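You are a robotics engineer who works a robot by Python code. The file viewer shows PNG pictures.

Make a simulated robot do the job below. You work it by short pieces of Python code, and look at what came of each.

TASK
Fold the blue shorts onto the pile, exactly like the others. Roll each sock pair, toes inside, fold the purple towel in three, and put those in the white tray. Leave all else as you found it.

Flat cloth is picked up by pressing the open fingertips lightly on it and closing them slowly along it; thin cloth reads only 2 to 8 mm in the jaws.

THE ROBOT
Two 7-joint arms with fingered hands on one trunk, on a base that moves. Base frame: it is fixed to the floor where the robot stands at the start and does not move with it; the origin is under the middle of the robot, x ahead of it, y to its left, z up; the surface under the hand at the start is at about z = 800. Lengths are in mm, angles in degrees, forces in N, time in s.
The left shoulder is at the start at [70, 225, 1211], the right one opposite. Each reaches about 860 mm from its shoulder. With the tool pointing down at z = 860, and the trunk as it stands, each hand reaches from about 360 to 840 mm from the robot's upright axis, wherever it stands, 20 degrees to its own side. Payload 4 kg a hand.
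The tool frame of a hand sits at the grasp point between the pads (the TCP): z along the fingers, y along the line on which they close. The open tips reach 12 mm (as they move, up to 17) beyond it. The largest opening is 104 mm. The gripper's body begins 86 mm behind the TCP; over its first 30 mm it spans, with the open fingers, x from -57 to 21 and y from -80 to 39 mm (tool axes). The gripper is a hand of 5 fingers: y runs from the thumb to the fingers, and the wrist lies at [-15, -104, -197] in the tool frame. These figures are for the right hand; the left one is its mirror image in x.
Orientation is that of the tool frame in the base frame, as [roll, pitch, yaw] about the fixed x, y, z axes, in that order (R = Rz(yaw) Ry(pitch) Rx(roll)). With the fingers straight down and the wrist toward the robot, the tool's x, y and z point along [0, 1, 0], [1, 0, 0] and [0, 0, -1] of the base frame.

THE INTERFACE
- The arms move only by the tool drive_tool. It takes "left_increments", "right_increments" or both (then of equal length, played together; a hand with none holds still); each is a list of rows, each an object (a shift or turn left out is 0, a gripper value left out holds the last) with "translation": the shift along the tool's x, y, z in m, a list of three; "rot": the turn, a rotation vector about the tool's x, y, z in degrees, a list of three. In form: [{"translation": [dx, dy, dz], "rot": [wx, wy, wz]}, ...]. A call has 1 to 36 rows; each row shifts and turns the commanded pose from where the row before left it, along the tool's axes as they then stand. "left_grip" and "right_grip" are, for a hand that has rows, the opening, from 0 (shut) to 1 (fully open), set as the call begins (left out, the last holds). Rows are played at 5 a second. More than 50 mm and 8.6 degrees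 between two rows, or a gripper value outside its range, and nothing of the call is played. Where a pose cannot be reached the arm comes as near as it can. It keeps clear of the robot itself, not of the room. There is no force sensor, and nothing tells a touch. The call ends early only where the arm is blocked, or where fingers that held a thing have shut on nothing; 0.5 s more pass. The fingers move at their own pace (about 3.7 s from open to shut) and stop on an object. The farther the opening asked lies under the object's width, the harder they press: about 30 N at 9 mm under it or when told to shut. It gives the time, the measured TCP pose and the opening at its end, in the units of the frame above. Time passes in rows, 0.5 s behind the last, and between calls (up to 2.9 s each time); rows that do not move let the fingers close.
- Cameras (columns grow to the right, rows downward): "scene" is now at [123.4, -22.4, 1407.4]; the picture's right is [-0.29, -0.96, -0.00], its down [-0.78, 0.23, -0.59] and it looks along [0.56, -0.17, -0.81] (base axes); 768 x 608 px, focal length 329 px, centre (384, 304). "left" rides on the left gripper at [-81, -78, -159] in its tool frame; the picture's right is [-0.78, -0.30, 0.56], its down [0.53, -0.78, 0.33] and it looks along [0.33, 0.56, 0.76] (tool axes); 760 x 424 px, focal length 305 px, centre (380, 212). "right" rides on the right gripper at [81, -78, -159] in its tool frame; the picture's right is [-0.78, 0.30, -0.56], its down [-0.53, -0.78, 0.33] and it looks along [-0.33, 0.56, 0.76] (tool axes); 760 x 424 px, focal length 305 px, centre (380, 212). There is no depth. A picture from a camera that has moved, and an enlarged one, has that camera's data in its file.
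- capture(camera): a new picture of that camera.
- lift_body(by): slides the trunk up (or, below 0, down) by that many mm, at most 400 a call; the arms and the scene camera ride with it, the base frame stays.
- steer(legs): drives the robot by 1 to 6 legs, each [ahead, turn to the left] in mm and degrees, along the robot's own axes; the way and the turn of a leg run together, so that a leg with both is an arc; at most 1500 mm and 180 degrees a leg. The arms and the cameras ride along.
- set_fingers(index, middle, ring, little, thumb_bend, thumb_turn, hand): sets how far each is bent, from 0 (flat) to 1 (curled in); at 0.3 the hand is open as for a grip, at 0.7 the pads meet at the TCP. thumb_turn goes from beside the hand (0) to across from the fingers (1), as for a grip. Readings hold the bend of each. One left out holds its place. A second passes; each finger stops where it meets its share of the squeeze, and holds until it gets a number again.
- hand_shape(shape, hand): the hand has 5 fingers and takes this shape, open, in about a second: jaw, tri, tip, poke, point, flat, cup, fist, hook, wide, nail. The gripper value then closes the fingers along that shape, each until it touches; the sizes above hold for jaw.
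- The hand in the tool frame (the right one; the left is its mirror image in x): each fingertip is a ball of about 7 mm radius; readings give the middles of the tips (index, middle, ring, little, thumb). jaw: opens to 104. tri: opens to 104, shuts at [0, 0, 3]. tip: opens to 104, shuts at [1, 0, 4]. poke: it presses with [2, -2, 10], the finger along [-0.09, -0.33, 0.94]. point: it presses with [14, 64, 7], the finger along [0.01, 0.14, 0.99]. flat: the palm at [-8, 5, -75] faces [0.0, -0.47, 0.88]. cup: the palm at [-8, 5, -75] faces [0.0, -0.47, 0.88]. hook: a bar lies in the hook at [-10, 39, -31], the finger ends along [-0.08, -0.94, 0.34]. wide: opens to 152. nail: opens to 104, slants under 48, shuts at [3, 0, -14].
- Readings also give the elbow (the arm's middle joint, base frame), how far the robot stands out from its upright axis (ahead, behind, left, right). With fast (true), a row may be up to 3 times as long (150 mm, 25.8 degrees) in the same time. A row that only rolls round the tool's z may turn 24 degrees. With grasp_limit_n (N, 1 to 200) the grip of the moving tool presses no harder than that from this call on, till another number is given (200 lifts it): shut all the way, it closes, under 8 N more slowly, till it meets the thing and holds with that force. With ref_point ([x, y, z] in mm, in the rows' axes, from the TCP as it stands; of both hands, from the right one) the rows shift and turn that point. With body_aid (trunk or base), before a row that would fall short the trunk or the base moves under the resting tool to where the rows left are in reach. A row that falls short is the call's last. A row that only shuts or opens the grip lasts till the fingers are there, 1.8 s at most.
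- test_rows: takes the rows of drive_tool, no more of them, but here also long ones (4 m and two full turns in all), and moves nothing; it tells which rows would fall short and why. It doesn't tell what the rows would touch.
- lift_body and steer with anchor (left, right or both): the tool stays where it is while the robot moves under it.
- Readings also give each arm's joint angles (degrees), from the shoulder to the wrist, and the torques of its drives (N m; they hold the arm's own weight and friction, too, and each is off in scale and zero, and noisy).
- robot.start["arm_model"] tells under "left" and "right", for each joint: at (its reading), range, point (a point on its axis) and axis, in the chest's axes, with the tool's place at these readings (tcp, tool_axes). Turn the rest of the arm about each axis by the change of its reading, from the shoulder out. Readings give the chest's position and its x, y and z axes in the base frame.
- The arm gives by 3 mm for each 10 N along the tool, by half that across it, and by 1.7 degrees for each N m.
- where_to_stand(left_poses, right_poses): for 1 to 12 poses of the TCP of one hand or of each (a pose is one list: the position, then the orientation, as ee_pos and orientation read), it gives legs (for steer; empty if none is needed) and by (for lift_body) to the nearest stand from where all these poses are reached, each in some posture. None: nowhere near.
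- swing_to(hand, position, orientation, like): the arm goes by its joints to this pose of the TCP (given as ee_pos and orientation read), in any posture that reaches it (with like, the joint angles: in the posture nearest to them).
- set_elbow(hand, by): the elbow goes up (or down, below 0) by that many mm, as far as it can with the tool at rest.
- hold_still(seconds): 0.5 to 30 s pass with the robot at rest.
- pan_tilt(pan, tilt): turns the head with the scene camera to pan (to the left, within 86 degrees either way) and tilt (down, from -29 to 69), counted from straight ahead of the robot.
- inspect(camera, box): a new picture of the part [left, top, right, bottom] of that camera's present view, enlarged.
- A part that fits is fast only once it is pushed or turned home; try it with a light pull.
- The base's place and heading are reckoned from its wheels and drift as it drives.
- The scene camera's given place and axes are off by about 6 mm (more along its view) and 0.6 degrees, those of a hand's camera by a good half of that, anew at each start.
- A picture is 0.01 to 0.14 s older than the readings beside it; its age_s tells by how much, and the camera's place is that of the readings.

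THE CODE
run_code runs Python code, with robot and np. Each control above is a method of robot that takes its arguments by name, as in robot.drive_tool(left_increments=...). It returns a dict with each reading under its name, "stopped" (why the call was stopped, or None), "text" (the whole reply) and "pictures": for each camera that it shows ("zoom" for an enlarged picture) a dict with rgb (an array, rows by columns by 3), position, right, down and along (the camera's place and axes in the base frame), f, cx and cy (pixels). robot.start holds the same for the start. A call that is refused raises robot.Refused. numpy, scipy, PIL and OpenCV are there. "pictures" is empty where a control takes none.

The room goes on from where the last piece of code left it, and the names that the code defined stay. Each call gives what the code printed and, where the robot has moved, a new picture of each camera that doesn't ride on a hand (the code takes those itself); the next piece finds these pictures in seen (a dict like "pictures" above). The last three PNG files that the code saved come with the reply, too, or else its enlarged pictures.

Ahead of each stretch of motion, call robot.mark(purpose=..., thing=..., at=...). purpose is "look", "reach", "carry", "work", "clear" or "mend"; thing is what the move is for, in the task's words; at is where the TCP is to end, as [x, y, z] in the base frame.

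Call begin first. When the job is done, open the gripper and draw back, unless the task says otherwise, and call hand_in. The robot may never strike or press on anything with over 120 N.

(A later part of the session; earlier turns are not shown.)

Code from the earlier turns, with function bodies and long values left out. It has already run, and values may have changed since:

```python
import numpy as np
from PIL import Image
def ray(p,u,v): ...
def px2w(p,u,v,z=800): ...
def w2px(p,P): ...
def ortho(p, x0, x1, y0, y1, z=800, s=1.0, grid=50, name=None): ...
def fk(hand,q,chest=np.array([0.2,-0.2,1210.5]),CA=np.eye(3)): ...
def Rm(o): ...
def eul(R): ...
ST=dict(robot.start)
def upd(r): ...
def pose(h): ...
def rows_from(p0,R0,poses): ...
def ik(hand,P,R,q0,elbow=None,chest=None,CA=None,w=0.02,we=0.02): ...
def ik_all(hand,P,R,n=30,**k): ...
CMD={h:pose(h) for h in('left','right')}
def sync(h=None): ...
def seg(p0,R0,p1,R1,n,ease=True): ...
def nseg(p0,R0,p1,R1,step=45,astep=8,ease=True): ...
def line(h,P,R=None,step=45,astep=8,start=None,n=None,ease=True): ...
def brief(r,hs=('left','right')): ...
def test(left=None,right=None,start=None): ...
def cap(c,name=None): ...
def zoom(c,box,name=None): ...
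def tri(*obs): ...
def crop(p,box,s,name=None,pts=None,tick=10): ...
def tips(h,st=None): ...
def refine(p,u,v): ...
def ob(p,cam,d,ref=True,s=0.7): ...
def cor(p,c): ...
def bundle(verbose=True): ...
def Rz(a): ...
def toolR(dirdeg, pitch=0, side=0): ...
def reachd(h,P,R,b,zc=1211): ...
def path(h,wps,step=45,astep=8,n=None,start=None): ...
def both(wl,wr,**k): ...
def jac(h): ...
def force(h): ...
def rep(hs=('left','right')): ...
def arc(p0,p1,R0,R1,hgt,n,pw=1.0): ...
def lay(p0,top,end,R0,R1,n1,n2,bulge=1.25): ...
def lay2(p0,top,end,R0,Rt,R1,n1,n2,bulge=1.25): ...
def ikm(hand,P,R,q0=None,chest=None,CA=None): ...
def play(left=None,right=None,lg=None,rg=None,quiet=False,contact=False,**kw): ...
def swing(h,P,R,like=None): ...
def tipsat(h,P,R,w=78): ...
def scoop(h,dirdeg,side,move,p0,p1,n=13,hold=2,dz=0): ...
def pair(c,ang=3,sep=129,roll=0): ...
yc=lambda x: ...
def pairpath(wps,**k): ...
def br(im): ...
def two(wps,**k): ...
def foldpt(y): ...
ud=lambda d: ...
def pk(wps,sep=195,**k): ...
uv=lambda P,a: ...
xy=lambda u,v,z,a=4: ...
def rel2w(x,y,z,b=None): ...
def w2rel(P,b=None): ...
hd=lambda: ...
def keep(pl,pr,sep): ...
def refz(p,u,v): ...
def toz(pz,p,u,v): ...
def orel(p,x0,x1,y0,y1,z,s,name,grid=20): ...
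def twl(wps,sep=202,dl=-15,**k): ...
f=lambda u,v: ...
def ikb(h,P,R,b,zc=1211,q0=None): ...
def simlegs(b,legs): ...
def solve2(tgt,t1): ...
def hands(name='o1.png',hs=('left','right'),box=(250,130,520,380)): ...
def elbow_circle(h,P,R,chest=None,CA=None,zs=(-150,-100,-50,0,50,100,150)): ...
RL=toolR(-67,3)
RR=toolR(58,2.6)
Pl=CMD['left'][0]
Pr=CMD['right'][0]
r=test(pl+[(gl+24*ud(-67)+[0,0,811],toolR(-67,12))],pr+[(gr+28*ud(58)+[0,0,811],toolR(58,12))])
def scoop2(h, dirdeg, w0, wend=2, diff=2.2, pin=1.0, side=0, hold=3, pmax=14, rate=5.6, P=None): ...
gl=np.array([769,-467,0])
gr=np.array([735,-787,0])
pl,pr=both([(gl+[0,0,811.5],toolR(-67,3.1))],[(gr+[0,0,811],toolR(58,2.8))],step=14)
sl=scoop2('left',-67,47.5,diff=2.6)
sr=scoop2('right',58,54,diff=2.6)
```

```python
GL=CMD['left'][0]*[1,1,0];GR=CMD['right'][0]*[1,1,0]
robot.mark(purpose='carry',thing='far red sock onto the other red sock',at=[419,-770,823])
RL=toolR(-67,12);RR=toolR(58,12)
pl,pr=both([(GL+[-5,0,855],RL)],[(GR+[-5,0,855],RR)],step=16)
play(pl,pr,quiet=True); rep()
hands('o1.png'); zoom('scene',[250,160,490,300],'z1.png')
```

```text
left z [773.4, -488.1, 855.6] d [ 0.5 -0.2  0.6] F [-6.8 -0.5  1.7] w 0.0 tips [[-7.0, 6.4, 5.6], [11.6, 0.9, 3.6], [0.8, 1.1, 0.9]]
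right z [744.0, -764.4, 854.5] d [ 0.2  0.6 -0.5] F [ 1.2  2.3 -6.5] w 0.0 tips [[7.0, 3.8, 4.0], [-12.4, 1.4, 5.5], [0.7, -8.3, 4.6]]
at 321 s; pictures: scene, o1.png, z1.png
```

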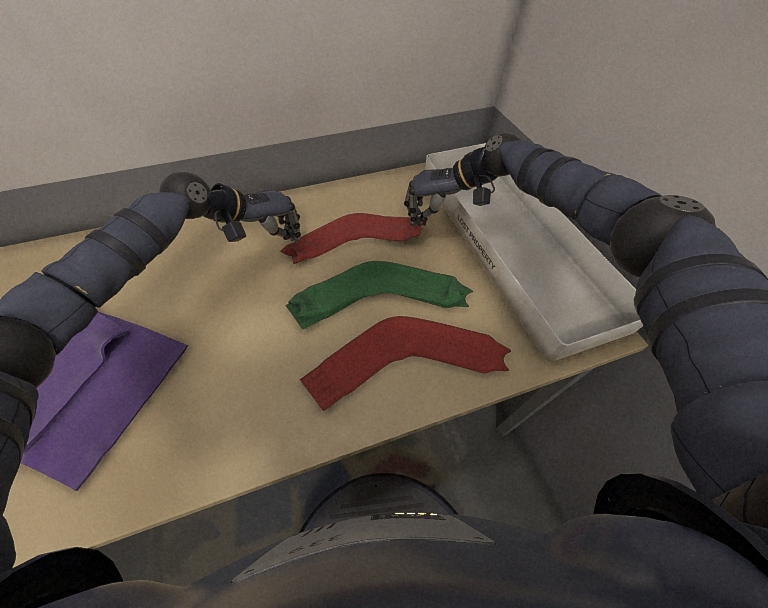

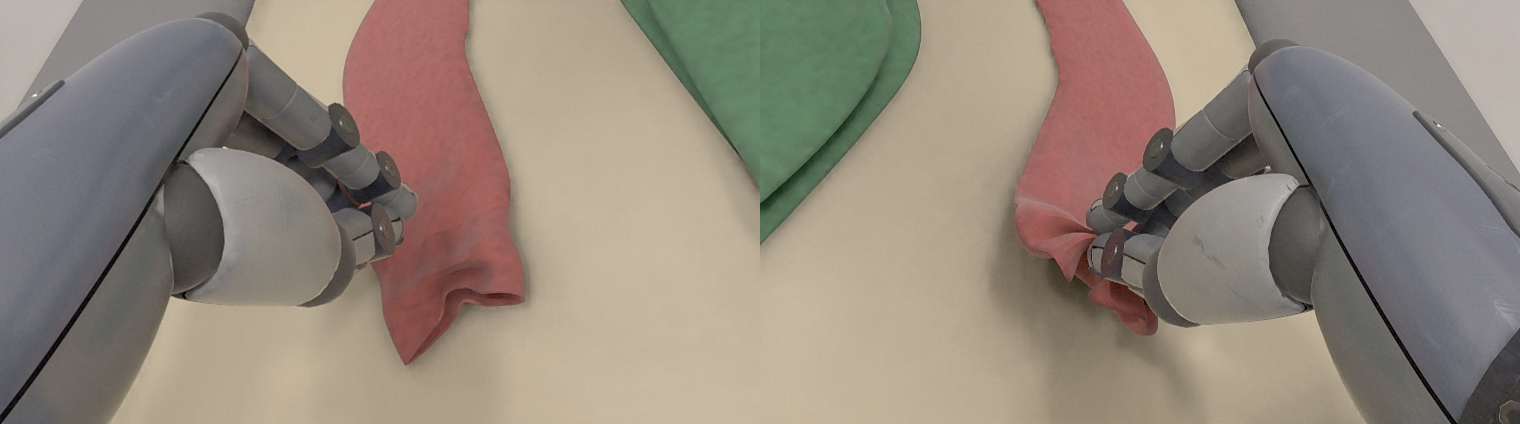

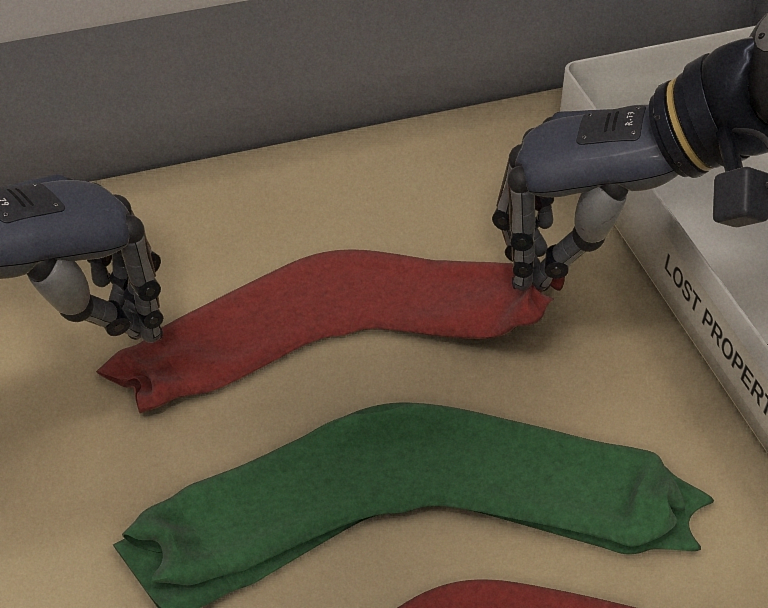

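```python
a=cor(zoom('left',[350,200,490,360],'z1.png'),'left')
s_=cor(zoom('scene',[265,220,335,280],'z2.png'),'scene')
ia=ortho(a,700,860,-560,-400,806,3,20); is_=ortho(s_,700,860,-560,-400,806,3,20)
Image.fromarray(br(np.hstack([ia,is_]))).save('o1.png')
```

```text
at 321 s; pictures: z1.png, z2.png, o1.png
```

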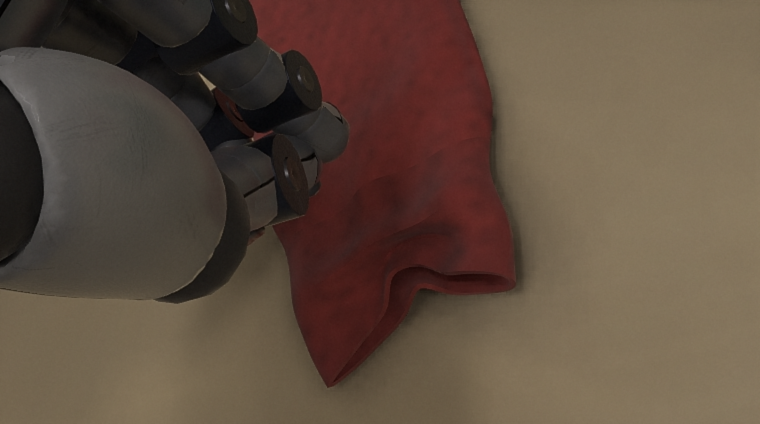

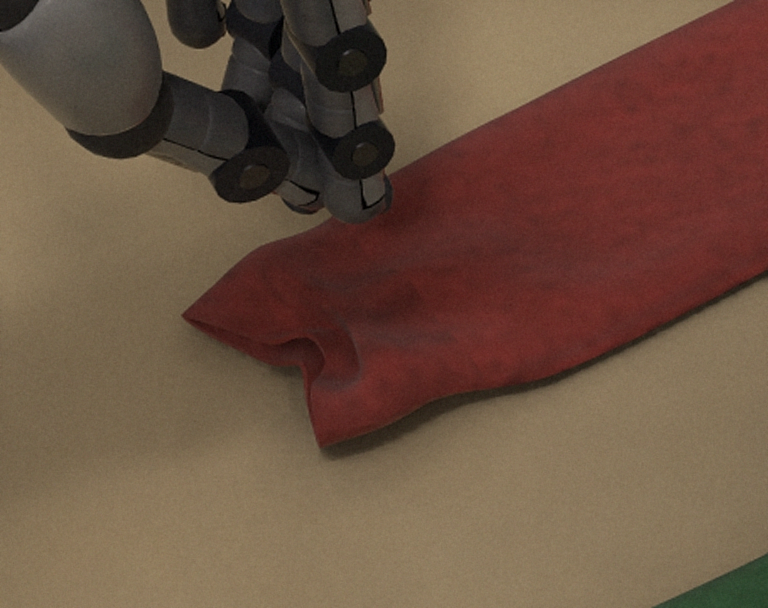

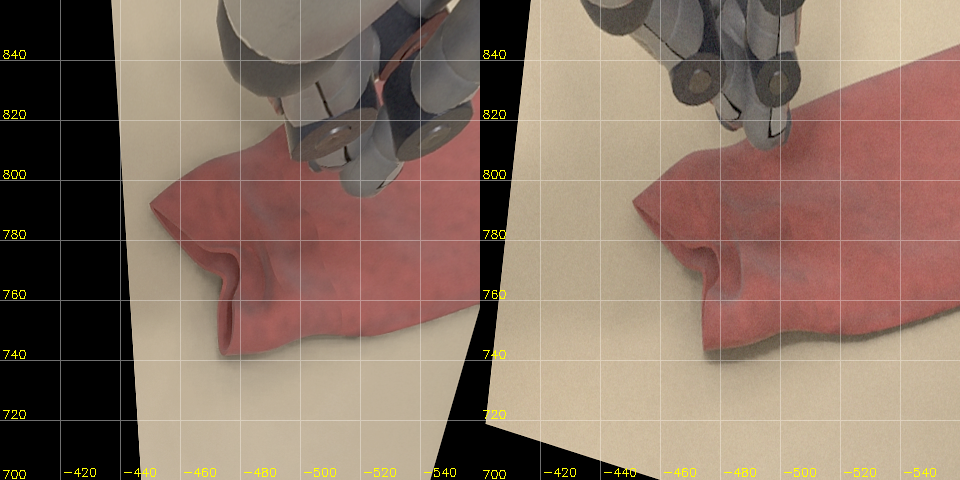

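```python
robot.mark(purpose='mend',thing='cuff of the far red sock',at=[780,-496,811])
gl=np.array([764.5,-462,0])+37.3*ud(-67); R3=toolR(-67,3.3)
pl=line('left',gl+[0,0,835],R3,n=8); pl+=line('left',gl+[0,0,811],R3,n=4,start=pl[-1])
play(pl,None,lg=60/104,contact=True,quiet=True); rep(('left',))
sl=scoop2('left',-67,60,diff=3.0,pin=0.9)
play(sl,None,lg=0,contact=True,quiet=True,grasp_limit_n=12); rep(('left',))
hands('o1.png',('left',)); zoom('scene',[250,160,490,300],'z1.png')
```

```text
left z [779.6, -497.3, 814.1] d [ 0.5 -1.   3.1] F [-7.   0.9  4.4] w 60.8 tips [[-6.4, 37.2, 3.9], [9.7, 37.8, 3.8], [-0.7, -38.7, 3.0]]
left z [790.2, -520.5, 815.7] d [ 0.9 -0.1  4.7] F [-4.2  1.1  6.1] w 2.0 tips [[-6.2, -3.8, 2.5], [10.7, -3.9, 1.7], [0.7, -18.2, 1.9]]
at 328 s; pictures: scene, o1.png, z1.png
```

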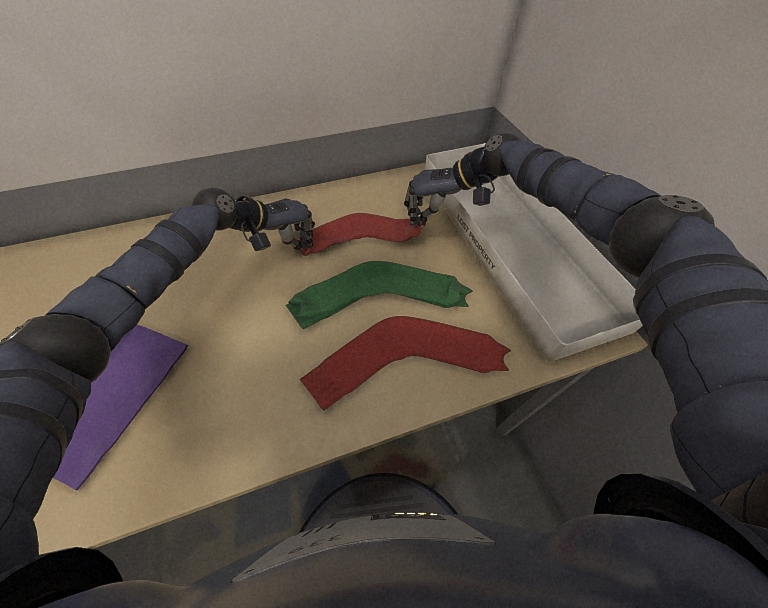

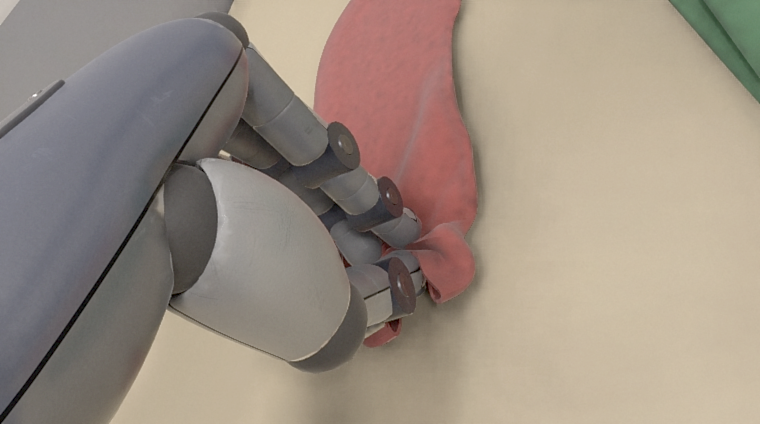

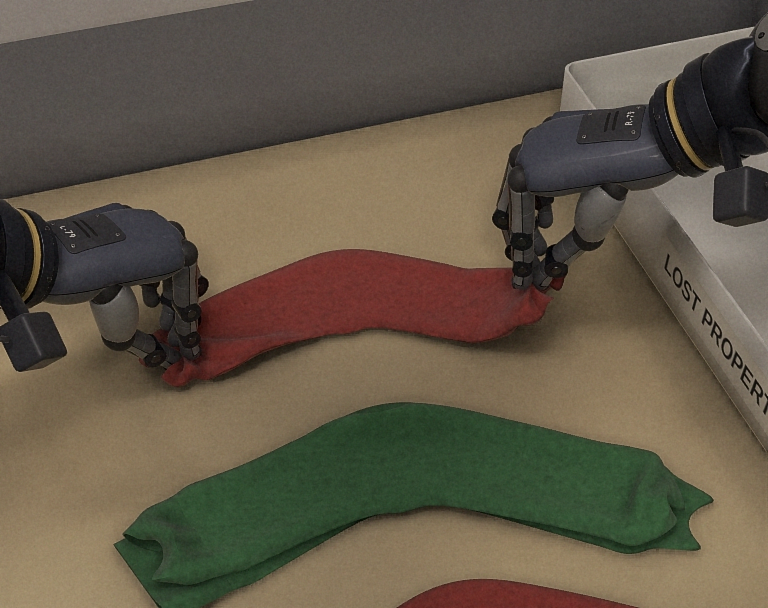

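```python
robot.mark(purpose='carry',thing='far red sock onto the other red sock',at=[419,-770,823])
TL=np.array([451,-504,0.]);TR=np.array([418,-770,0.])
RL=toolR(-67,12);RR=toolR(58,10)
pl,pr=both([(TL+[332,-6,870],RL),(TL+[305,0,942],RL),(TL+[140,0,942],RL)],[(TR+[325,4,880],RR),(TR+[305,2,942],RR),(TR+[140,2,942],RR)],step=32)
r=test(pl+[(TL+[0,0,820],RL)],pr+[(TR+[0,0,820],RR)])
if 'every row' in r['text']:
    play(pl,pr); print(ST['chest axes'])
    s_=cor(zoom('scene',[230,180,530,420],'z1.png'),'scene'); hands(box=(150,0,610,424))
    elbow_circle('right',TR+[50,0,880],RR,zs=(-100,0,50))
    elbow_circle('right',TR+[0,0,823],RR,zs=(-100,0,50))
```

```text
every row is in reach
left fingertips at the last pose, as now bent (base frame): [[444.0, -504.0, 819.0], [459.0, -497.0, 818.0], [476.0, -494.0, 820.0], [490.0, -487.0, 833.0], [444.0, -490.0, 816.0]]
right fingertips at the last pose, as now bent (base frame): [[415.0, -761.0, 818.0], [430.0, -773.0, 816.0], [441.0, -783.0, 821.0], [454.0, -793.0, 833.0], [415.0, -775.0, 817.0]]
t 331.0 stopped None chest [92.0, -481.6, 1166.3] base [89.8, -479.4, -11.4]
  left [590.9, -504.0, 943.2] [167.7, 0.2, 23.2] w 1.5 q [62.2, 51.1, -66.8, 119.2, 67.6, -50.2, 10.5] elbow [450.0, -74.0, 1070.0] cmd-meas [ 0.1  0.  -1.2]
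  right [558.6, -766.9, 942.0] [170.3, -0.2, 147.8] w 0.0 q [91.4, 62.7, -100.2, 104.5, 118.7, -42.1, -43.0] elbow [225.0, -1028.0, 1167.0] cmd-meas [-0.6 -1.1  0. ]
[[0.9801, -0.1986, 0.0002], [0.1986, 0.9801, 0.0001], [-0.0002, -0.0001, 1.0]]
-100 [  129. -1031.  1067.] [ 225. -998. 1059.] [ 31.  70. -43. 119.  97. -49. -39.] 0.0
0 [  159. -1044.  1167.] [  246. -1007.  1129.] [  95.   74. -118.  119.  115.  -30.  -48.] 0.0
50 [  183. -1036.  1217.] [  263. -1002.  1165.] [ 118.   67. -146.  119.  134.  -21.  -62.] 0.0
-100 [   87. -1030.  1067.] [ 179. -998. 1039.] [ 10.  74. -35. 122.  95. -40. -46.] 0.0
0 [  145. -1045.  1167.] [  219. -1008.  1109.] [  99.   76. -135.  122.  117.  -19.  -58.] 0.0
50 [  161. -1043.  1186.] [  231. -1006.  1123.] [ 109.   73. -147.  122.  127.  -15.  -65.] 1.3
at 331 s; pictures: scene, z1.png, o1.png
```

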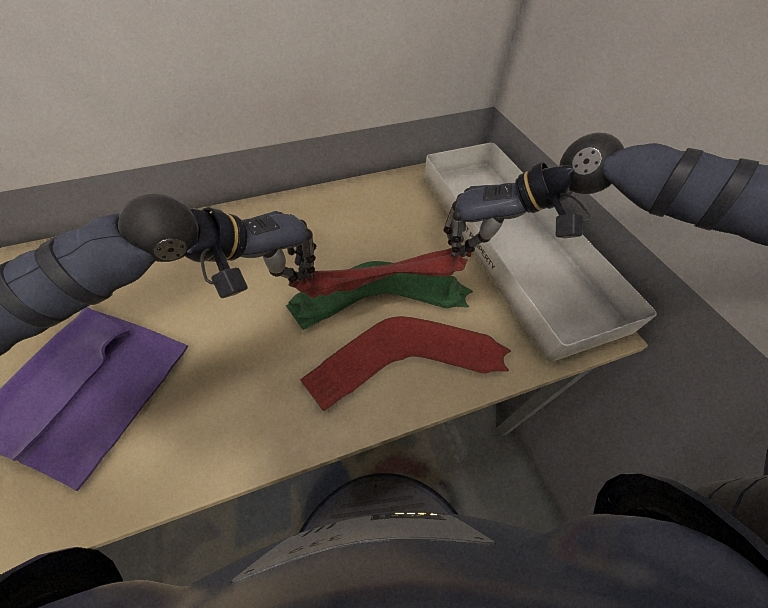

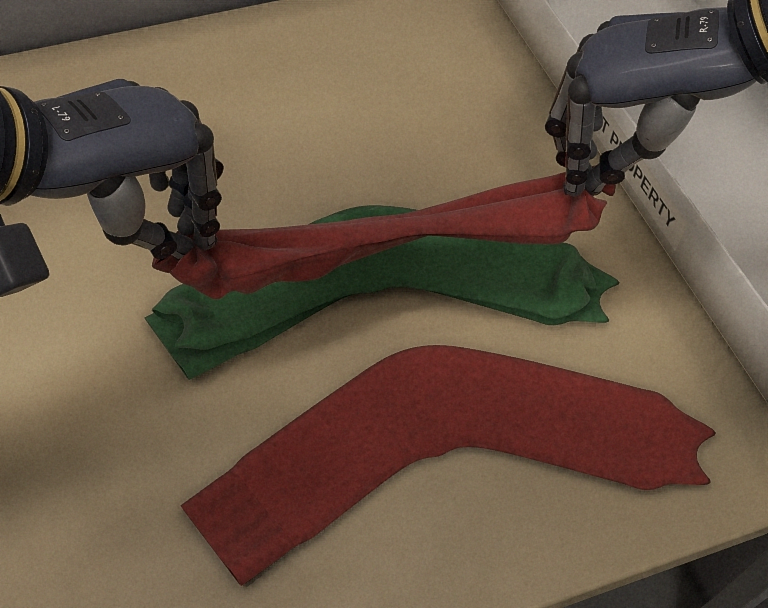

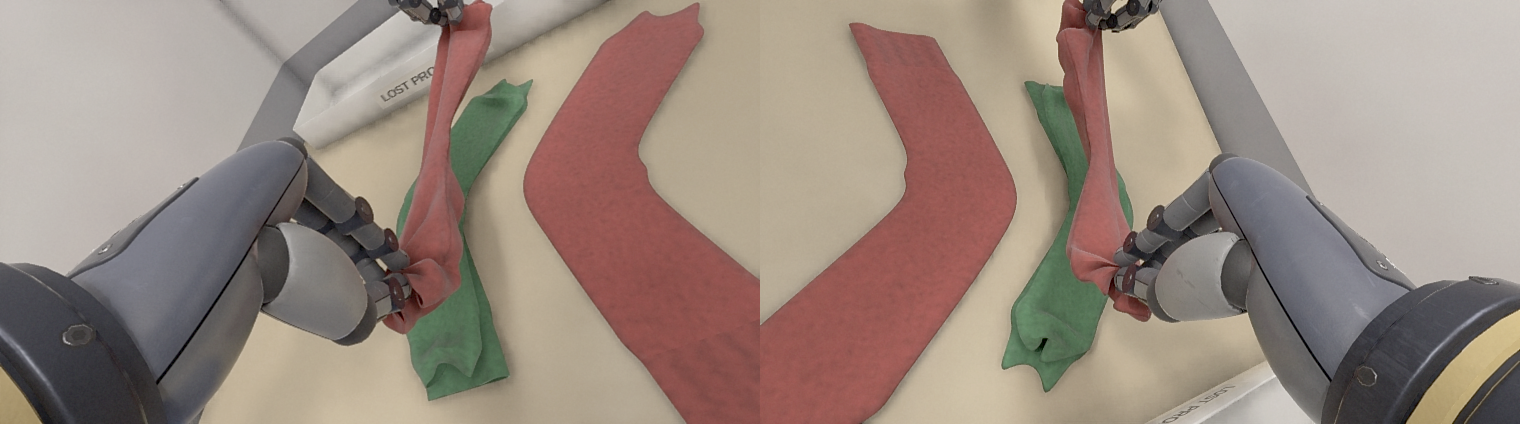

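```python
TL=np.array([455,-517,0.]);TR=np.array([418,-770,0.])
RL=toolR(-67,12);RR=toolR(58,2)
W=[(100,930),(90,906),(72,882),(42,855),(14,834),(0,824)]
pl,pr=both([(TL+[o,0,z],RL if z>870 else toolR(-67,18)) for o,z in W],[(TR+[o,0,z],RR) for o,z in W],step=15)
r=test(pl,pr)
if 'every row' in r['text']:
    play(pl,pr); print(ST['chest axes'])
    s_=cor(zoom('scene',[250,240,550,450],'z1.png'),'scene')
    ortho(s_,320,720,-900,-400,810,1.8,50,'o2.png'); hands(box=(150,0,610,424))
```

```text
every row is in reach
left fingertips at the last pose, as now bent (base frame): [[449.0, -519.0, 822.0], [464.0, -511.0, 822.0], [480.0, -507.0, 824.0], [494.0, -499.0, 837.0], [448.0, -504.0, 818.0]]
right fingertips at the last pose, as now bent (base frame): [[415.0, -762.0, 821.0], [429.0, -774.0, 820.0], [441.0, -783.0, 825.0], [455.0, -791.0, 837.0], [414.0, -775.0, 822.0]]
t 335.2 stopped None chest [92.3, -481.6, 1169.3] base [89.8, -479.4, -11.4]
  left [454.2, -517.6, 825.6] [162.0, 0.3, 23.2] w 1.5 q [30.5, 51.8, -70.0, 133.7, 21.2, -41.0, 30.0] elbow [370.0, -55.0, 984.0] cmd-meas [ 0.8  0.6 -1.6]
  right [418.2, -768.6, 824.2] [178.2, -0.1, 147.9] w 0.0 q [81.9, 75.5, -112.5, 124.2, 90.2, -30.5, -30.2] elbow [150.0, -1044.0, 1148.0] cmd-meas [-0.2 -1.4 -0.2]
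[[0.9801, -0.1986, 0.0], [0.1986, 0.9801, 0.0001], [0.0, -0.0001, 1.0]]
at 336 s; pictures: scene, z1.png, o2.png, o1.png
```

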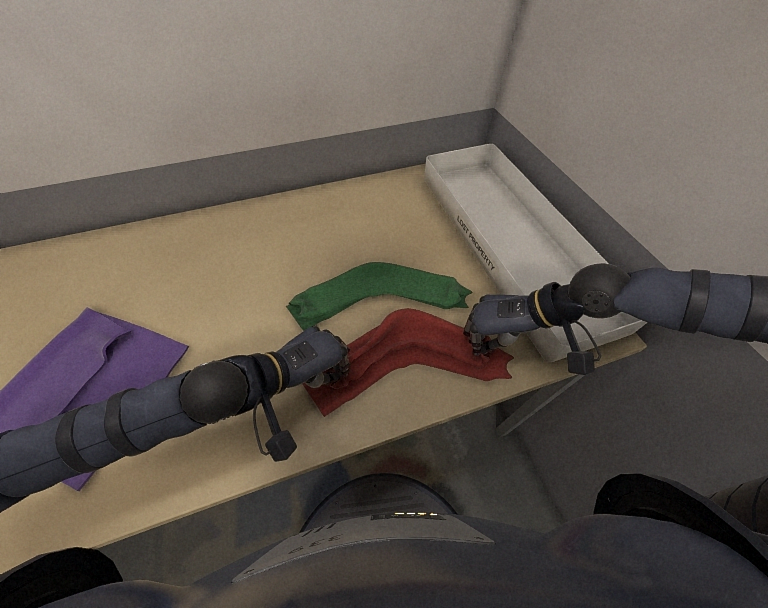

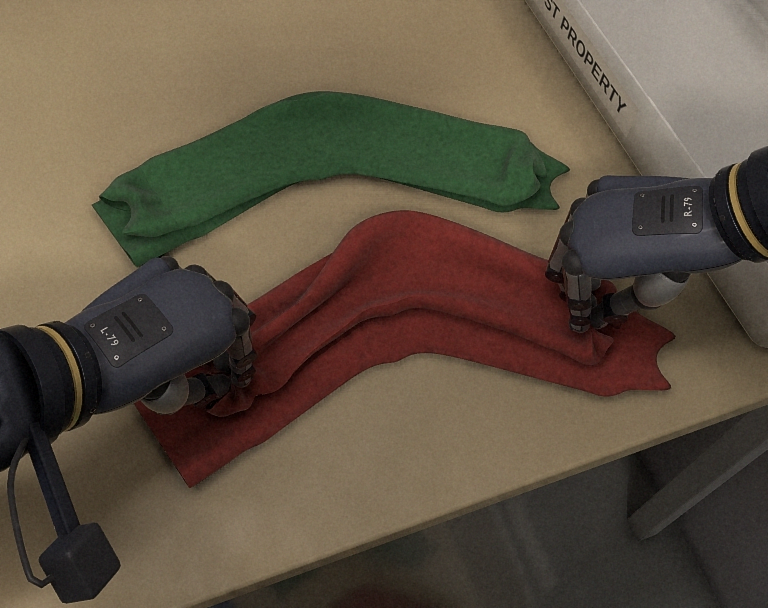

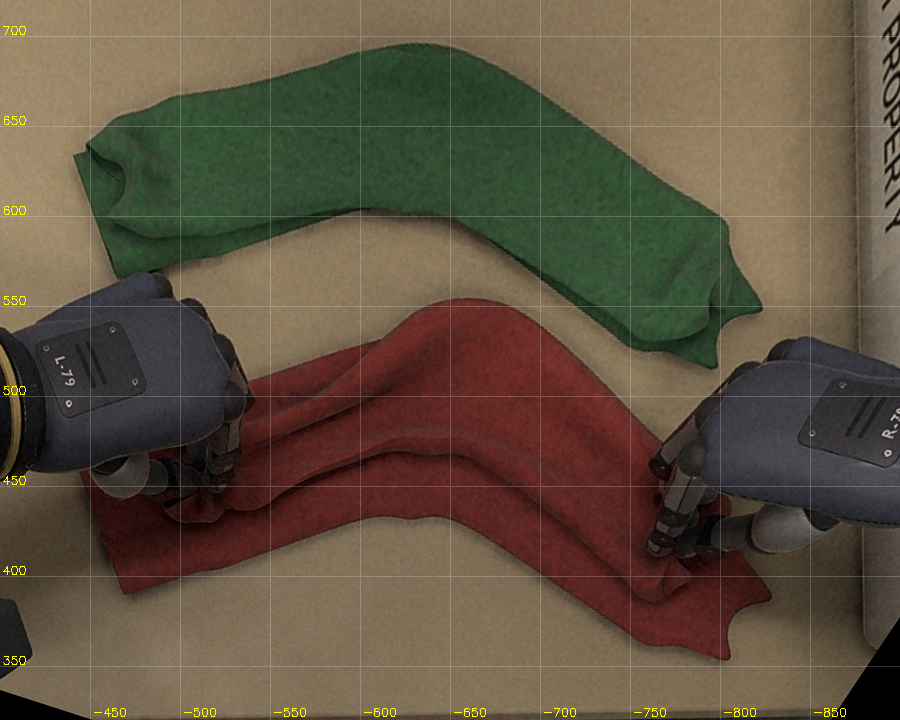

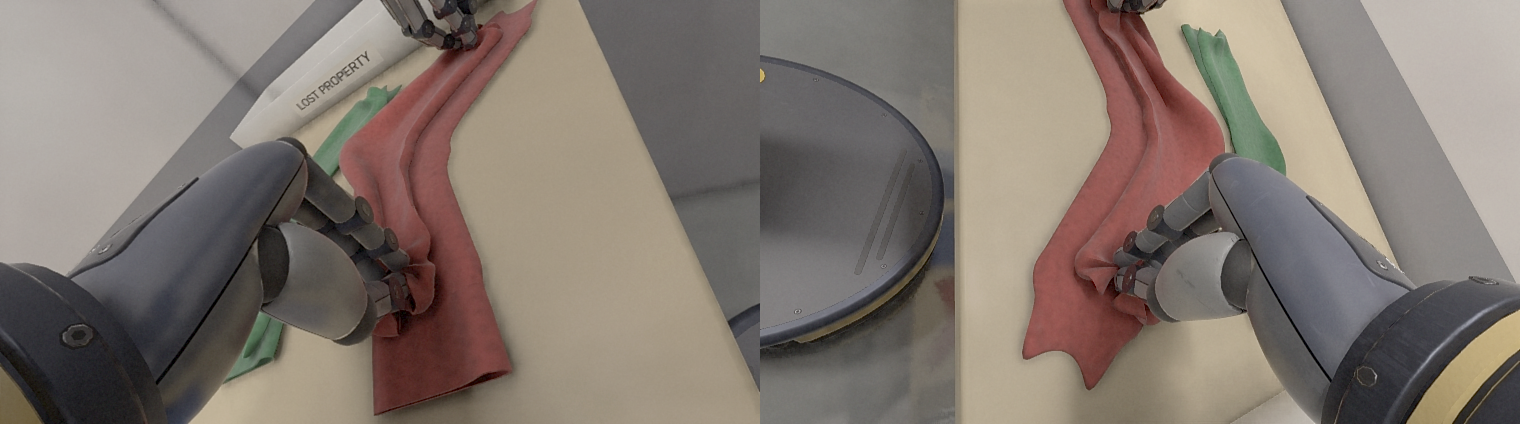

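```python
Pl=CMD['left'][0];Pr=CMD['right'][0]
pl,pr=both([(Pl+[-6,10,14],None),(Pl+[-16,22,8],None),(Pl+[-12,22,0],None)],[(Pr+[-6,2,14],None),(Pr+[-14,0,8],None),(Pr+[-11,-2,0],None)],step=8)
r=test(pl,pr)
if 'every row' in r['text']:
    play(pl,pr); print(ST['chest axes'])
    s_=cor(zoom('scene',[250,240,550,450],'z1.png'),'scene')
    ortho(s_,320,720,-900,-400,810,1.8,50,'o2.png'); hands(box=(150,0,610,424))
```

```text
every row is in reach
left fingertips at the last pose, as now bent (base frame): [[437.0, -498.0, 822.0], [452.0, -489.0, 822.0], [468.0, -485.0, 824.0], [482.0, -477.0, 837.0], [436.0, -482.0, 818.0]]
right fingertips at the last pose, as now bent (base frame): [[404.0, -764.0, 820.0], [418.0, -776.0, 820.0], [430.0, -785.0, 825.0], [444.0, -793.0, 837.0], [403.0, -778.0, 822.0]]
t 337.9 stopped None chest [92.4, -481.5, 1169.3] base [89.8, -479.4, -11.4]
  left [442.6, -495.5, 825.5] [162.0, 0.3, 23.1] w 1.5 q [27.7, 56.6, -69.3, 136.5, 19.8, -38.3, 30.5] elbow [354.0, -34.0, 998.0] cmd-meas [ 0.4  0.5 -1.5]
  right [407.6, -770.6, 825.1] [178.2, -0.2, 147.9] w 0.0 q [81.3, 77.6, -112.2, 125.8, 89.7, -30.7, -30.7] elbow [138.0, -1045.0, 1148.0] cmd-meas [-0.6 -1.4 -1.1]
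[[0.9801, -0.1986, -0.0001], [0.1986, 0.9801, 0.0], [0.0001, 0.0, 1.0]]
at 338 s; pictures: scene, z1.png, o2.png, o1.png
```

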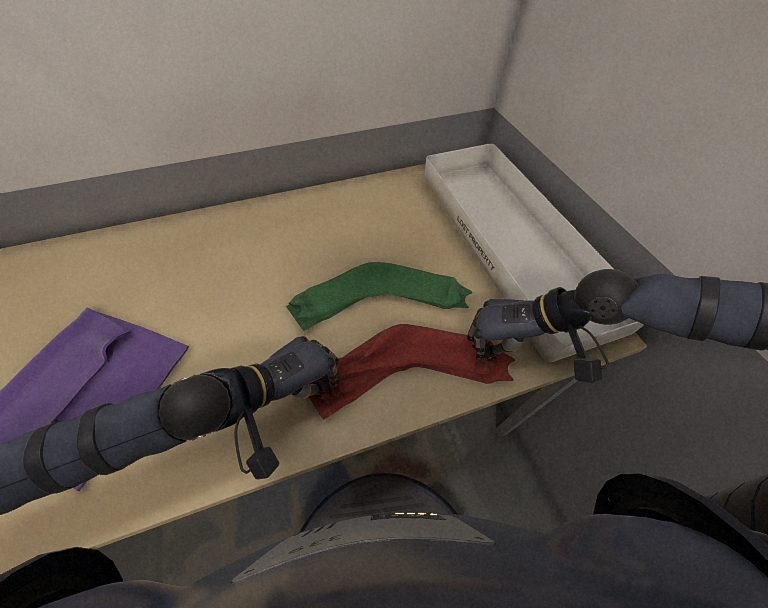

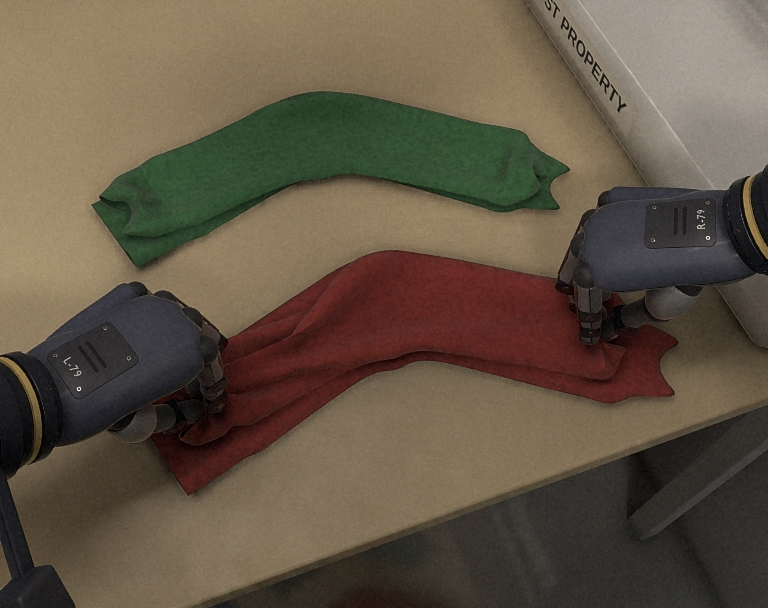

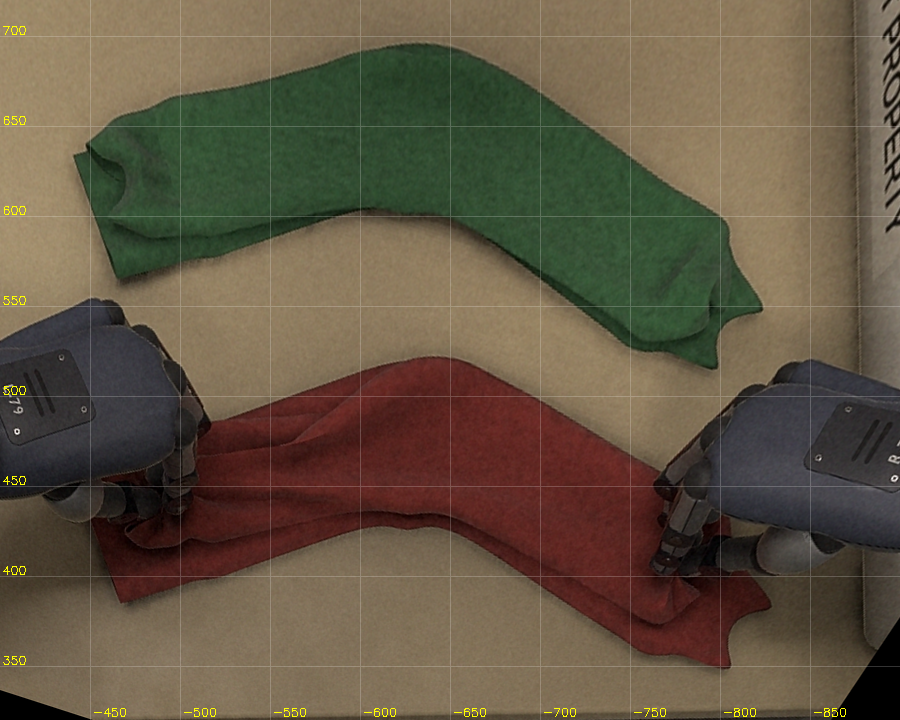

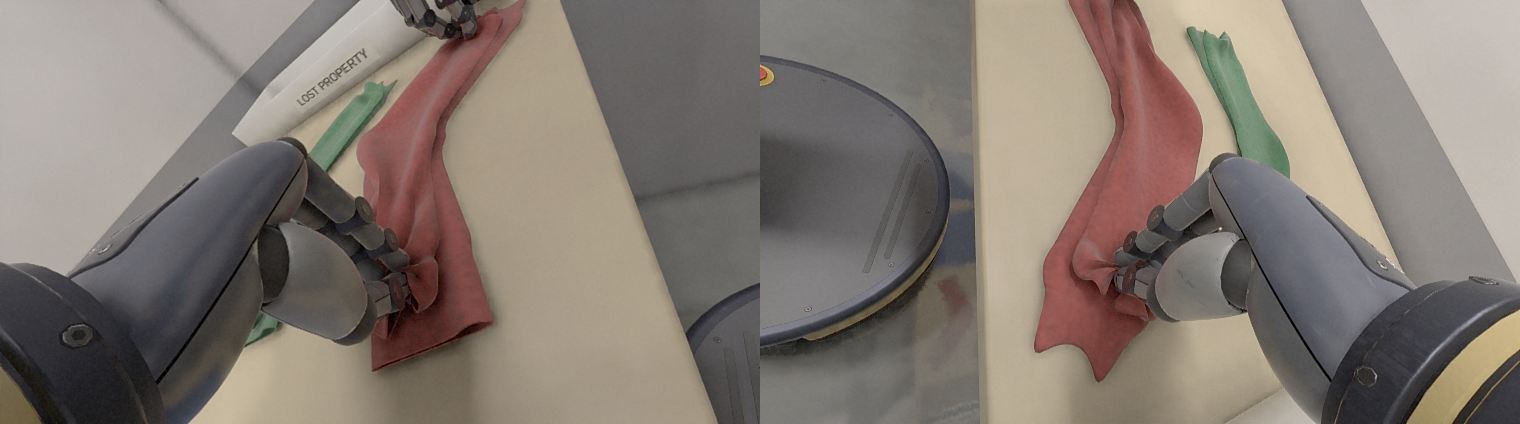

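```python
def track(h,poses,b,zc,q0):
    q=np.array(q0,float);out=[]
    for P,R in poses:
        q,e,el,m=ikm(h,np.array(P,float),R,q,chest=[b[0],b[1],zc],CA=Rz(b[2])); out.append((q.round().astype(int),e,el.round(),m))
    return out
def strokeposes(P,d,p0=-45,p1=50):
    return [([*(np.array(P)+ud(d)[:2]*45*t),828+12*t],toolR(d-180,p0+(p1-p0)*t)) for t in np.linspace(0,1,5)]
pts_=[('r0',(405,-760),58),('r1',(470,-660),75),('r2',(470,-600),105),('r3',(440,-510),110),('g0',(580,-760),58),('g1',(645,-660),75),('g2',(645,-600),105),('g3',(615,-510),110)]
for b,zc in [((90,-479,-30),1220),((90,-479,-40),1220),((90,-479,-40),1280),((90,-479,-50),1220),((50,-471,-40),1220)]:
    print(b,zc)
    for nm,P,d in pts_:
        o=track('left',strokeposes(P,d),b,zc,[70,25,-90,80,72,-86,-10])
        print('  ',nm,'err',max(x[1] for x in o),'m',[x[3] for x in o],'elz',[int(x[2][2]) for x in o],o[0][0],o[-1][0])
```

```text
(90, -479, -30) 1220
   r0 err 0.0 m [13, 31, 45, 47, 42] elz [1104, 1082, 1049, 994, 938] [ 69 -10 -98  70  71 -87  -9] [ 20  25 -44  85 122 -55 -96]
   r1 err 0.0 m [30, 39, 31, 34, 31] elz [1116, 1106, 1095, 1047, 964] [ 72  11 -99  87  73 -85   5] [   3   41  -32   98  133  -45 -103]
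   r2 err 0.0 m [30, 26, 14, 15, 27] elz [1111, 1105, 1091, 1066, 1079] [ 70  24 -97  97  74 -85  31] [  28   65  -96  117 -103  -43  142]
   r3 err 0.0 m [28, 10, 2, 8, 24] elz [1109, 1114, 1130, 1147, 1117] [ 66  38 -97 116  68 -85  41] [  26   74 -109  120 -109  -59  142]
   g0 err 0.0 m [15, 33, 43, 45, 33] elz [1113, 1091, 1053, 1012, 994] [ 71  -8 -90  42  70 -84 -39] [  43   15  -37   38  125  -82 -107]
   g1 err 0.0 m [31, 46, 60, 48, 30] elz [1116, 1101, 1071, 1022, 978] [ 71  11 -90  55  73 -84 -28] [  29   32  -31   58  134  -70 -104]
   g2 err 0.0 m [30, 50, 42, 41, 51] elz [1116, 1109, 1104, 1088, 1092] [ 70  22 -88  64  76 -85  -2] [ 40  63 -88  93  53  37   5]
   g3 err 0.0 m [30, 38, 29, 31, 43] elz [1116, 1126, 1144, 1133, 1109] [ 67  39 -87  86  74 -85   9] [  9  73 -62 101  49  41   3]
(90, -479, -40) 1220
   r0 err 0.0 m [26, 44, 37, 39, 35] elz [1113, 1097, 1078, 1024, 953] [ 72   3 -99  81  73 -86   0] [  12   36  -39   93  129  -49 -100]
   r1 err 0.0 m [30, 30, 23, 28, 30] elz [1116, 1115, 1120, 1076, 974] [ 71  24 -98  97  72 -85  12] [ -15   42  -14  103  134  -46 -106]
   r2 err 0.0 m [30, 18, 8, 11, 24] elz [1110, 1113, 1119, 1127, 1104] [ 67  37 -94 107  72 -85  37] [  22   71  -97  120 -102  -55  140]
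   r3 err 5.8 m [20, 4, 0, 7, 12] elz [1108, 1130, 1091, 1010, 1013] [ 60  51 -93 124  65 -85  45] [ -54   -2   25  120  121  -56 -113]
   g0 err 0.0 m [31, 45, 57, 47, 30] elz [1115, 1099, 1068, 1022, 984] [ 71  10 -91  61  72 -84 -29] [  32   30  -35   54  134  -75 -105]
   g1 err 0.0 m [31, 50, 55, 37, 30] elz [1119, 1114, 1100, 1053, 972] [ 70  28 -89  70  73 -84 -20] [  13   39  -15   67  134  -69 -103]
   g2 err 0.0 m [31, 46, 35, 35, 46] elz [1119, 1127, 1142, 1147, 1123] [ 68  38 -86  77  76 -84   4] [ 29  74 -84  98  62  45  -2]
   g3 err 0.0 m [33, 31, 24, 27, 40] elz [1133, 1160, 1193, 1203, 1166] [ 65  55 -87  96  75 -82  13] [  33   83 -103  104   68   60  -10]
(90, -479, -40) 1280
   r0 err 0.0 m [24, 43, 44, 48, 37] elz [1117, 1103, 1091, 1040, 990] [ 61   1 -95  73  62 -85  -6] [   9   28  -35   81  127  -56 -108]
   r1 err 0.0 m [31, 37, 31, 37, 40] elz [1128, 1130, 1143, 1174, 1138] [ 61  22 -95  90  64 -84   7] [  44   58 -107   91   40   49    7]
   r2 err 0.0 m [32, 25, 17, 22, 28] elz [1124, 1131, 1139, 1143, 1128] [ 57  35 -90 100  64 -83  33] [  27   63 -107  107 -103  -62  144]
   r3 err 0.0 m [28, 12, 9, 19, 30] elz [1133, 1157, 1186, 1186, 1140] [ 51  49 -91 116  58 -81  42] [  14   68 -107  107 -108  -75  142]
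   g0 err 0.0 m [29, 47, 56, 47, 32] elz [1145, 1132, 1101, 1059, 1040] [ 66   6 -92  52  69 -78 -33] [  36   23  -36   34  132  -83 -117]
   g1 err 0.0 m [37, 56, 63, 37, 30] elz [1151, 1149, 1130, 1079, 1022] [ 66  24 -91  62  71 -78 -23] [  17   34  -18   52  134  -74 -113]
   g2 err 0.0 m [37, 53, 43, 45, 58] elz [1152, 1161, 1171, 1159, 1127] [ 63  35 -87  69  74 -78   2] [ 16  64 -70  86  51  46   4]
   g3 err 0.0 m [40, 38, 32, 37, 53] elz [1167, 1194, 1216, 1215, 1169] [ 60  51 -89  89  72 -75  11] [ 12  73 -81  91  63  61  -7]
(90, -479, -50) 1220
   r0 err 0.0 m [30, 36, 28, 32, 30] elz [1116, 1109, 1104, 1056, 968] [ 72  16 -99  91  73 -85   7] [  -2   42  -27   99  134  -46 -104]
   r1 err 0.0 m [30, 22, 17, 23, 37] elz [1116, 1127, 1150, 1163, 1135] [ 68  38 -95 106  70 -85  17] [ 33  76 -96 107  44  48   1]
   r2 err 0.0 m [29, 11, 3, 9, 24] elz [1109, 1129, 1158, 1165, 1123] [ 60  51 -88 115  69 -85  40] [  17   76 -103  120 -101  -69  138]
   r3 err 13.0 m [13, 0, 0, 5, 6] elz [1128, 1012, 1111, 1047, 1042] [ 55  65 -91 131  63 -81  49] [ -60   -8   31  118  130  -58 -120]
   g0 err 0.0 m [31, 49, 55, 37, 30] elz [1118, 1112, 1095, 1050, 976] [ 70  26 -91  75  72 -84 -22] [  18   39  -20   65  134  -74 -104]
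   g1 err 0.0 m [33, 50, 48, 30, 30] elz [1128, 1139, 1146, 1074, 971] [ 68  44 -89  82  74 -82 -15] [  -4   41    5   74  134  -70 -103]
   g2 err 0.0 m [34, 38, 29, 32, 43] elz [1135, 1161, 1192, 1201, 1165] [ 66  55 -86  87  78 -81   9] [  33   82 -101  101   73   60   -9]
   g3 err 0.0 m [39, 25, 20, 26, 30] elz [1161, 1201, 1225, 1237, 1188] [ 63  70 -90 104  77 -76  16] [  34   87 -117  104   74   75  -13]
(50, -471, -40) 1220
   r0 err 0.0 m [27, 45, 43, 46, 33] elz [1114, 1098, 1075, 1018, 956] [ 72   4 -97  76  73 -85  -7] [  16   34  -38   86  131  -54 -100]
   r1 err 0.0 m [30, 37, 30, 34, 30] elz [1117, 1115, 1119, 1066, 968] [ 71  25 -96  91  72 -85   4] [  -8   41  -14   97  134  -50 -104]
   r2 err 0.0 m [30, 24, 13, 15, 26] elz [1112, 1117, 1125, 1126, 1119] [ 67  38 -92 100  73 -85  29] [  38   72 -110  116  -99  -56  146]
   r3 err 0.0 m [26, 10, 3, 10, 26] elz [1111, 1137, 1176, 1186, 1141] [ 60  52 -89 118  68 -85  37] [  30   78 -117  118 -106  -70  144]
   g0 err 0.0 m [30, 45, 53, 46, 31] elz [1118, 1103, 1070, 1028, 1005] [ 72   7 -90  49  73 -83 -38] [  42   26  -36   36  133  -84 -110]
   g1 err 0.0 m [32, 48, 63, 38, 30] elz [1121, 1113, 1092, 1046, 983] [ 71  24 -88  58  74 -83 -29] [  23   38  -18   54  134  -74 -105]
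   g2 err 0.0 m [31, 53, 43, 43, 53] elz [1120, 1124, 1135, 1154, 1123] [ 69  35 -85  65  77 -84  -4] [ 39  71 -92  91  60  45   5]
   g3 err 0.0 m [33, 39, 31, 34, 46] elz [1132, 1155, 1184, 1194, 1159] [ 66  52 -86  86  77 -82   6] [ 33  81 -97  98  66  57  -3]
at 338 s; pictures: none, as the robot has not moved
```

```python
def strokeposesR(P,d,p0=45,p1=-50):
    return [([*(np.array(P)+ud(d)[:2]*45*t),828+12*t],toolR(d,p0+(p1-p0)*t)) for t in np.linspace(0,1,5)]
for b,zc in [((90,-479,0),1250),((90,-479,15),1250)]:
    print('L',b,zc)
    for nm,P,d in pts_:
        if nm[1]=='0': continue
        o=track('left',strokeposes(P,d),b,zc,[70,25,-90,80,72,-86,-10])
        print('  ',nm,'err',max(x[1] for x in o),'m',[x[3] for x in o],'elz',[int(x[2][2]) for x in o],o[0][0],o[-1][0])
for b,zc in [((90,-479,-25),1250),((90,-479,-35),1250)]:
    print('R',b,zc)
    for nm,P,d in pts_:
        o=track('right',strokeposesR(P,d)[::-1],b,zc,[70,25,-90,80,72,-86,-10])
        print('  ',nm,'err',max(x[1] for x in o),'m',[x[3] for x in o],'el',o[-1][2],min(x[2][1] for x in o),o[0][0],o[-1][0])
```

```text
L (90, -479, 0) 1250
   r1 err 12.5 m [0, 14, 29, 36, 32] elz [1085, 1084, 1057, 1001, 963] [ 56 -23 -90  58  53 -89 -23] [  27    9  -51   67  118  -64 -101]
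   r2 err 0.0 m [7, 27, 39, 37, 47] elz [1106, 1076, 1043, 1027, 1021] [ 63 -16 -96  62  67 -87   6] [ 35  36 -90  97  32  20   6]
   r3 err 0.0 m [25, 35, 24, 25, 38] elz [1111, 1097, 1076, 1056, 1036] [  66    2 -101   87   69  -86   20] [ 20  50 -78 106  21  23  11]
   g1 err 45.7 m [0, 0, 1, 5, 5] elz [1131, 1141, 1135, 1107, 1076] [ 66 -23 -90  35  63 -73 -44] [  55  -10  -59    7  137  -79 -120]
   g2 err 29.1 m [0, 14, 33, 40, 32] elz [1139, 1129, 1087, 1020, 964] [ 68 -23 -90  25  69 -76 -24] [  26    9  -37   61  119  -48 -102]
   g3 err 0.0 m [11, 34, 49, 55, 43] elz [1126, 1099, 1068, 1016, 951] [ 67 -12 -90  38  70 -83 -17] [ 15  20 -30  77 119 -48 -99]
L (90, -479, 15) 1250
   r1 err 54.1 m [0, 0, 11, 19, 17] elz [1055, 1079, 1070, 1046, 1006] [ 49 -23 -90  69  45 -85 -29] [  41   -6  -74   46  135  -66 -110]
   r2 err 26.9 m [0, 10, 27, 40, 35] elz [1076, 1067, 1040, 1028, 934] [ 54 -23 -90  62  53 -89  -3] [ 12  12 -52  87 108 -40 -94]
   r3 err 0.0 m [8, 27, 35, 35, 46] elz [1099, 1061, 1036, 1050, 944] [  62  -15 -100   73   65  -89    7] [  2  24 -43  98 112 -42 -97]
   g1 err 91.9 m [0, 0, 0, 0, 0] elz [1110, 1123, 1122, 1109, 1088] [ 62 -23 -90  52  56 -67 -45] [  56  -23  -71    7  142  -73 -119]
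   g2 err 72.6 m [0, 0, 8, 20, 17] elz [1124, 1127, 1109, 1068, 1011] [ 65 -23 -90  44  63 -71 -20] [  41   -6  -58   37  136  -52 -114]
   g3 err 28.9 m [0, 11, 29, 36, 31] elz [1126, 1119, 1088, 1018, 966] [ 65 -23 -90  38  65 -79 -22] [  28    8  -44   61  120  -52 -102]
R (90, -479, -25) 1250
   r0 err 0.0 m [30, 39, 35, 41, 30] el [  16. -931. 1006.] -1010.0 [  73   14 -105   91   72  -85    0] [   9   43  -36   86  134  -58 -107]
   r1 err 0.0 m [17, 35, 49, 55, 37] el [ 135. -899.  988.] -939.0 [  69   -6 -103   75   69  -88  -14] [  27   27  -51   73  127  -66 -103]
   r2 err 0.0 m [12, 27, 36, 37, 26] el [ 264. -848. 1030.] -872.0 [  66  -11 -105   84   61  -90  -29] [  47    9  -74   45  135  -89 -114]
   r3 err 0.0 m [0, 15, 27, 31, 28] el [ 266. -820. 1017.] -833.0 [  58  -23 -104   78   55  -95  -29] [  44    5  -78   54  133  -81 -110]
   g0 err 0.0 m [3, 30, 43, 47, 41] el [ 197. -875.  998.] -913.0 [ 69 -20 -90  18  68 -83 -42] [  35   18  -35   48  122  -69 -105]
   g1 err 30.9 m [0, 0, 0, 0, 5] el [ 327. -789. 1074.] -789.0 [ 68 -23 -90  29  63 -78 -45] [  56   -5  -57    7  134  -80 -120]
   g2 err 57.3 m [0, 0, 0, 5, 5] el [ 347. -755. 1095.] -755.0 [ 64 -23 -90  43  54 -81 -61] [  59  -12  -57    7  120  -91 -122]
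   g3 err 48.7 m [0, 0, 0, 0, 4] el [ 348. -711. 1091.] -711.0 [ 59 -23 -90  56  49 -83 -55] [  58  -19  -74    7  133  -89 -122]
R (90, -479, -35) 1250
   r0 err 0.0 m [24, 42, 43, 49, 31] el [  14. -918.  999.] -983.0 [  71    1 -104   81   71  -86   -8] [  23   35  -50   79  133  -60 -105]
   r1 err 0.0 m [5, 23, 36, 41, 36] el [ 131. -857.  980.] -898.0 [  65  -18 -101   64   65  -90  -23] [  32   13  -50   62  118  -74 -101]
   r2 err 0.1 m [2, 15, 24, 25, 11] el [ 278. -775. 1058.] -856.0 [  61  -21 -103   75   56  -92  -39] [  52  -12  -81   16  136 -100 -123]
   r3 err 17.7 m [0, 6, 15, 19, 12] el [ 260. -774. 1036.] -819.0 [  35  -23  -90   80   25 -105  -51] [  48  -11  -85   36  135  -89 -115]
   g0 err 23.1 m [0, 11, 28, 34, 24] el [ 221. -857. 1039.] -892.0 [ 68 -23 -90  27  64 -80 -40] [  48    4  -55   26  134  -73 -114]
   g1 err 59.8 m [0, 0, 0, 4, 5] el [ 293. -779. 1083.] -779.0 [ 66 -23 -90  42  59 -75 -43] [  55  -14  -44    7  115  -77 -118]
   g2 err 75.9 m [0, 0, 0, 0, 3] el [ 310. -748. 1102.] -748.0 [ 61 -23 -90  53  50 -77 -63] [  60  -20  -74    7  133  -86 -122]
   g3 err 67.9 m [0, 0, 0, 0, 0] el [ 308. -726. 1092.] -734.0 [ 54 -23 -90  64  43 -79 -59] [  58  -23  -90   14  145  -82 -120]
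at 338 s; pictures: none, as the robot has not moved
```

```python
robot.mark(purpose='clear',thing='red socks',at=[402,-779,915])
Pl,Rl=CMD['left'];Pr,Rr=CMD['right']
pl=line('left',Pl-10*ud(-67)+[0,0,11],n=6,ease=False); pr=line('right',Pr-8*ud(58)+[0,0,10],n=6,ease=False)
play(pl,pr,lg=46/104,rg=44/104,quiet=True)
r=upd(robot.lift_body(by=85)); 
robot.mark(purpose='reach',thing='toes of the red sock pair',at=[374,-786,812])
r=upd(robot.steer(legs=[[0,-17]])); sync(); brief(r); print(ST['chest axes'])
```

```text
t 342.9 stopped None chest [92.8, -481.3, 1250.5] base [95.5, -481.5, -28.3]
  left [422.8, -585.7, 920.9] [162.0, 0.3, 6.4] w 46.5 q [29.4, 59.5, -69.8, 139.4, 20.6, -38.7, 31.9] elbow [475.0, -119.0, 1094.0] cmd-meas [0. 0. 0.]
  right [305.0, -854.2, 919.9] [178.3, -0.1, 131.2] w 43.8 q [86.9, 79.8, -115.8, 127.0, 92.9, -32.2, -33.0] elbow [-38.0, -1032.0, 1238.0] cmd-meas [0. 0. 0.]
[[0.8815, -0.4722, -0.0003], [0.4722, 0.8815, -0.0003], [0.0004, 0.0002, 1.0]]
at 343 s; pictures: scene
```

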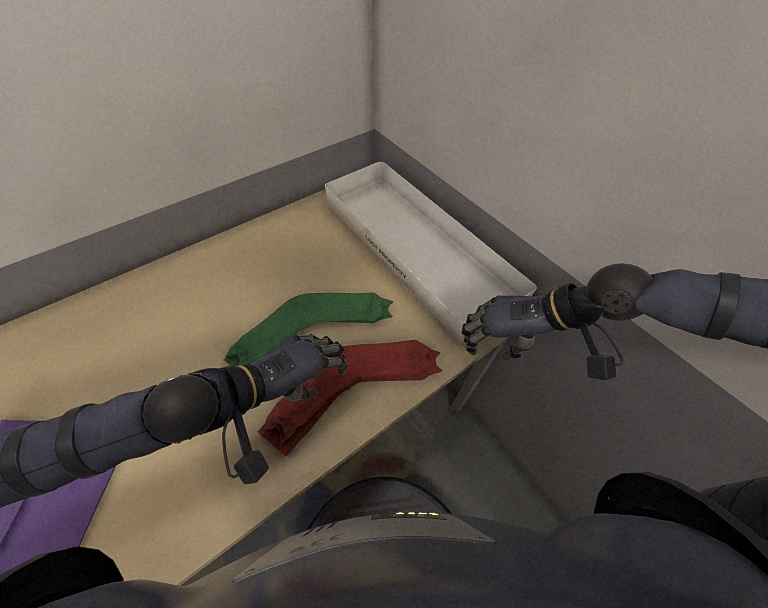

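```python
s_=cor(zoom('scene',[340,280,480,400],'z1.png'),'scene')
ortho(s_,320,660,-920,-620,805,3,20,'o2.png')
b=cap('right'); Image.fromarray(br(b['rgb'])).save('r.png')
```

```text
at 343 s; pictures: z1.png, o2.png, r.png
```

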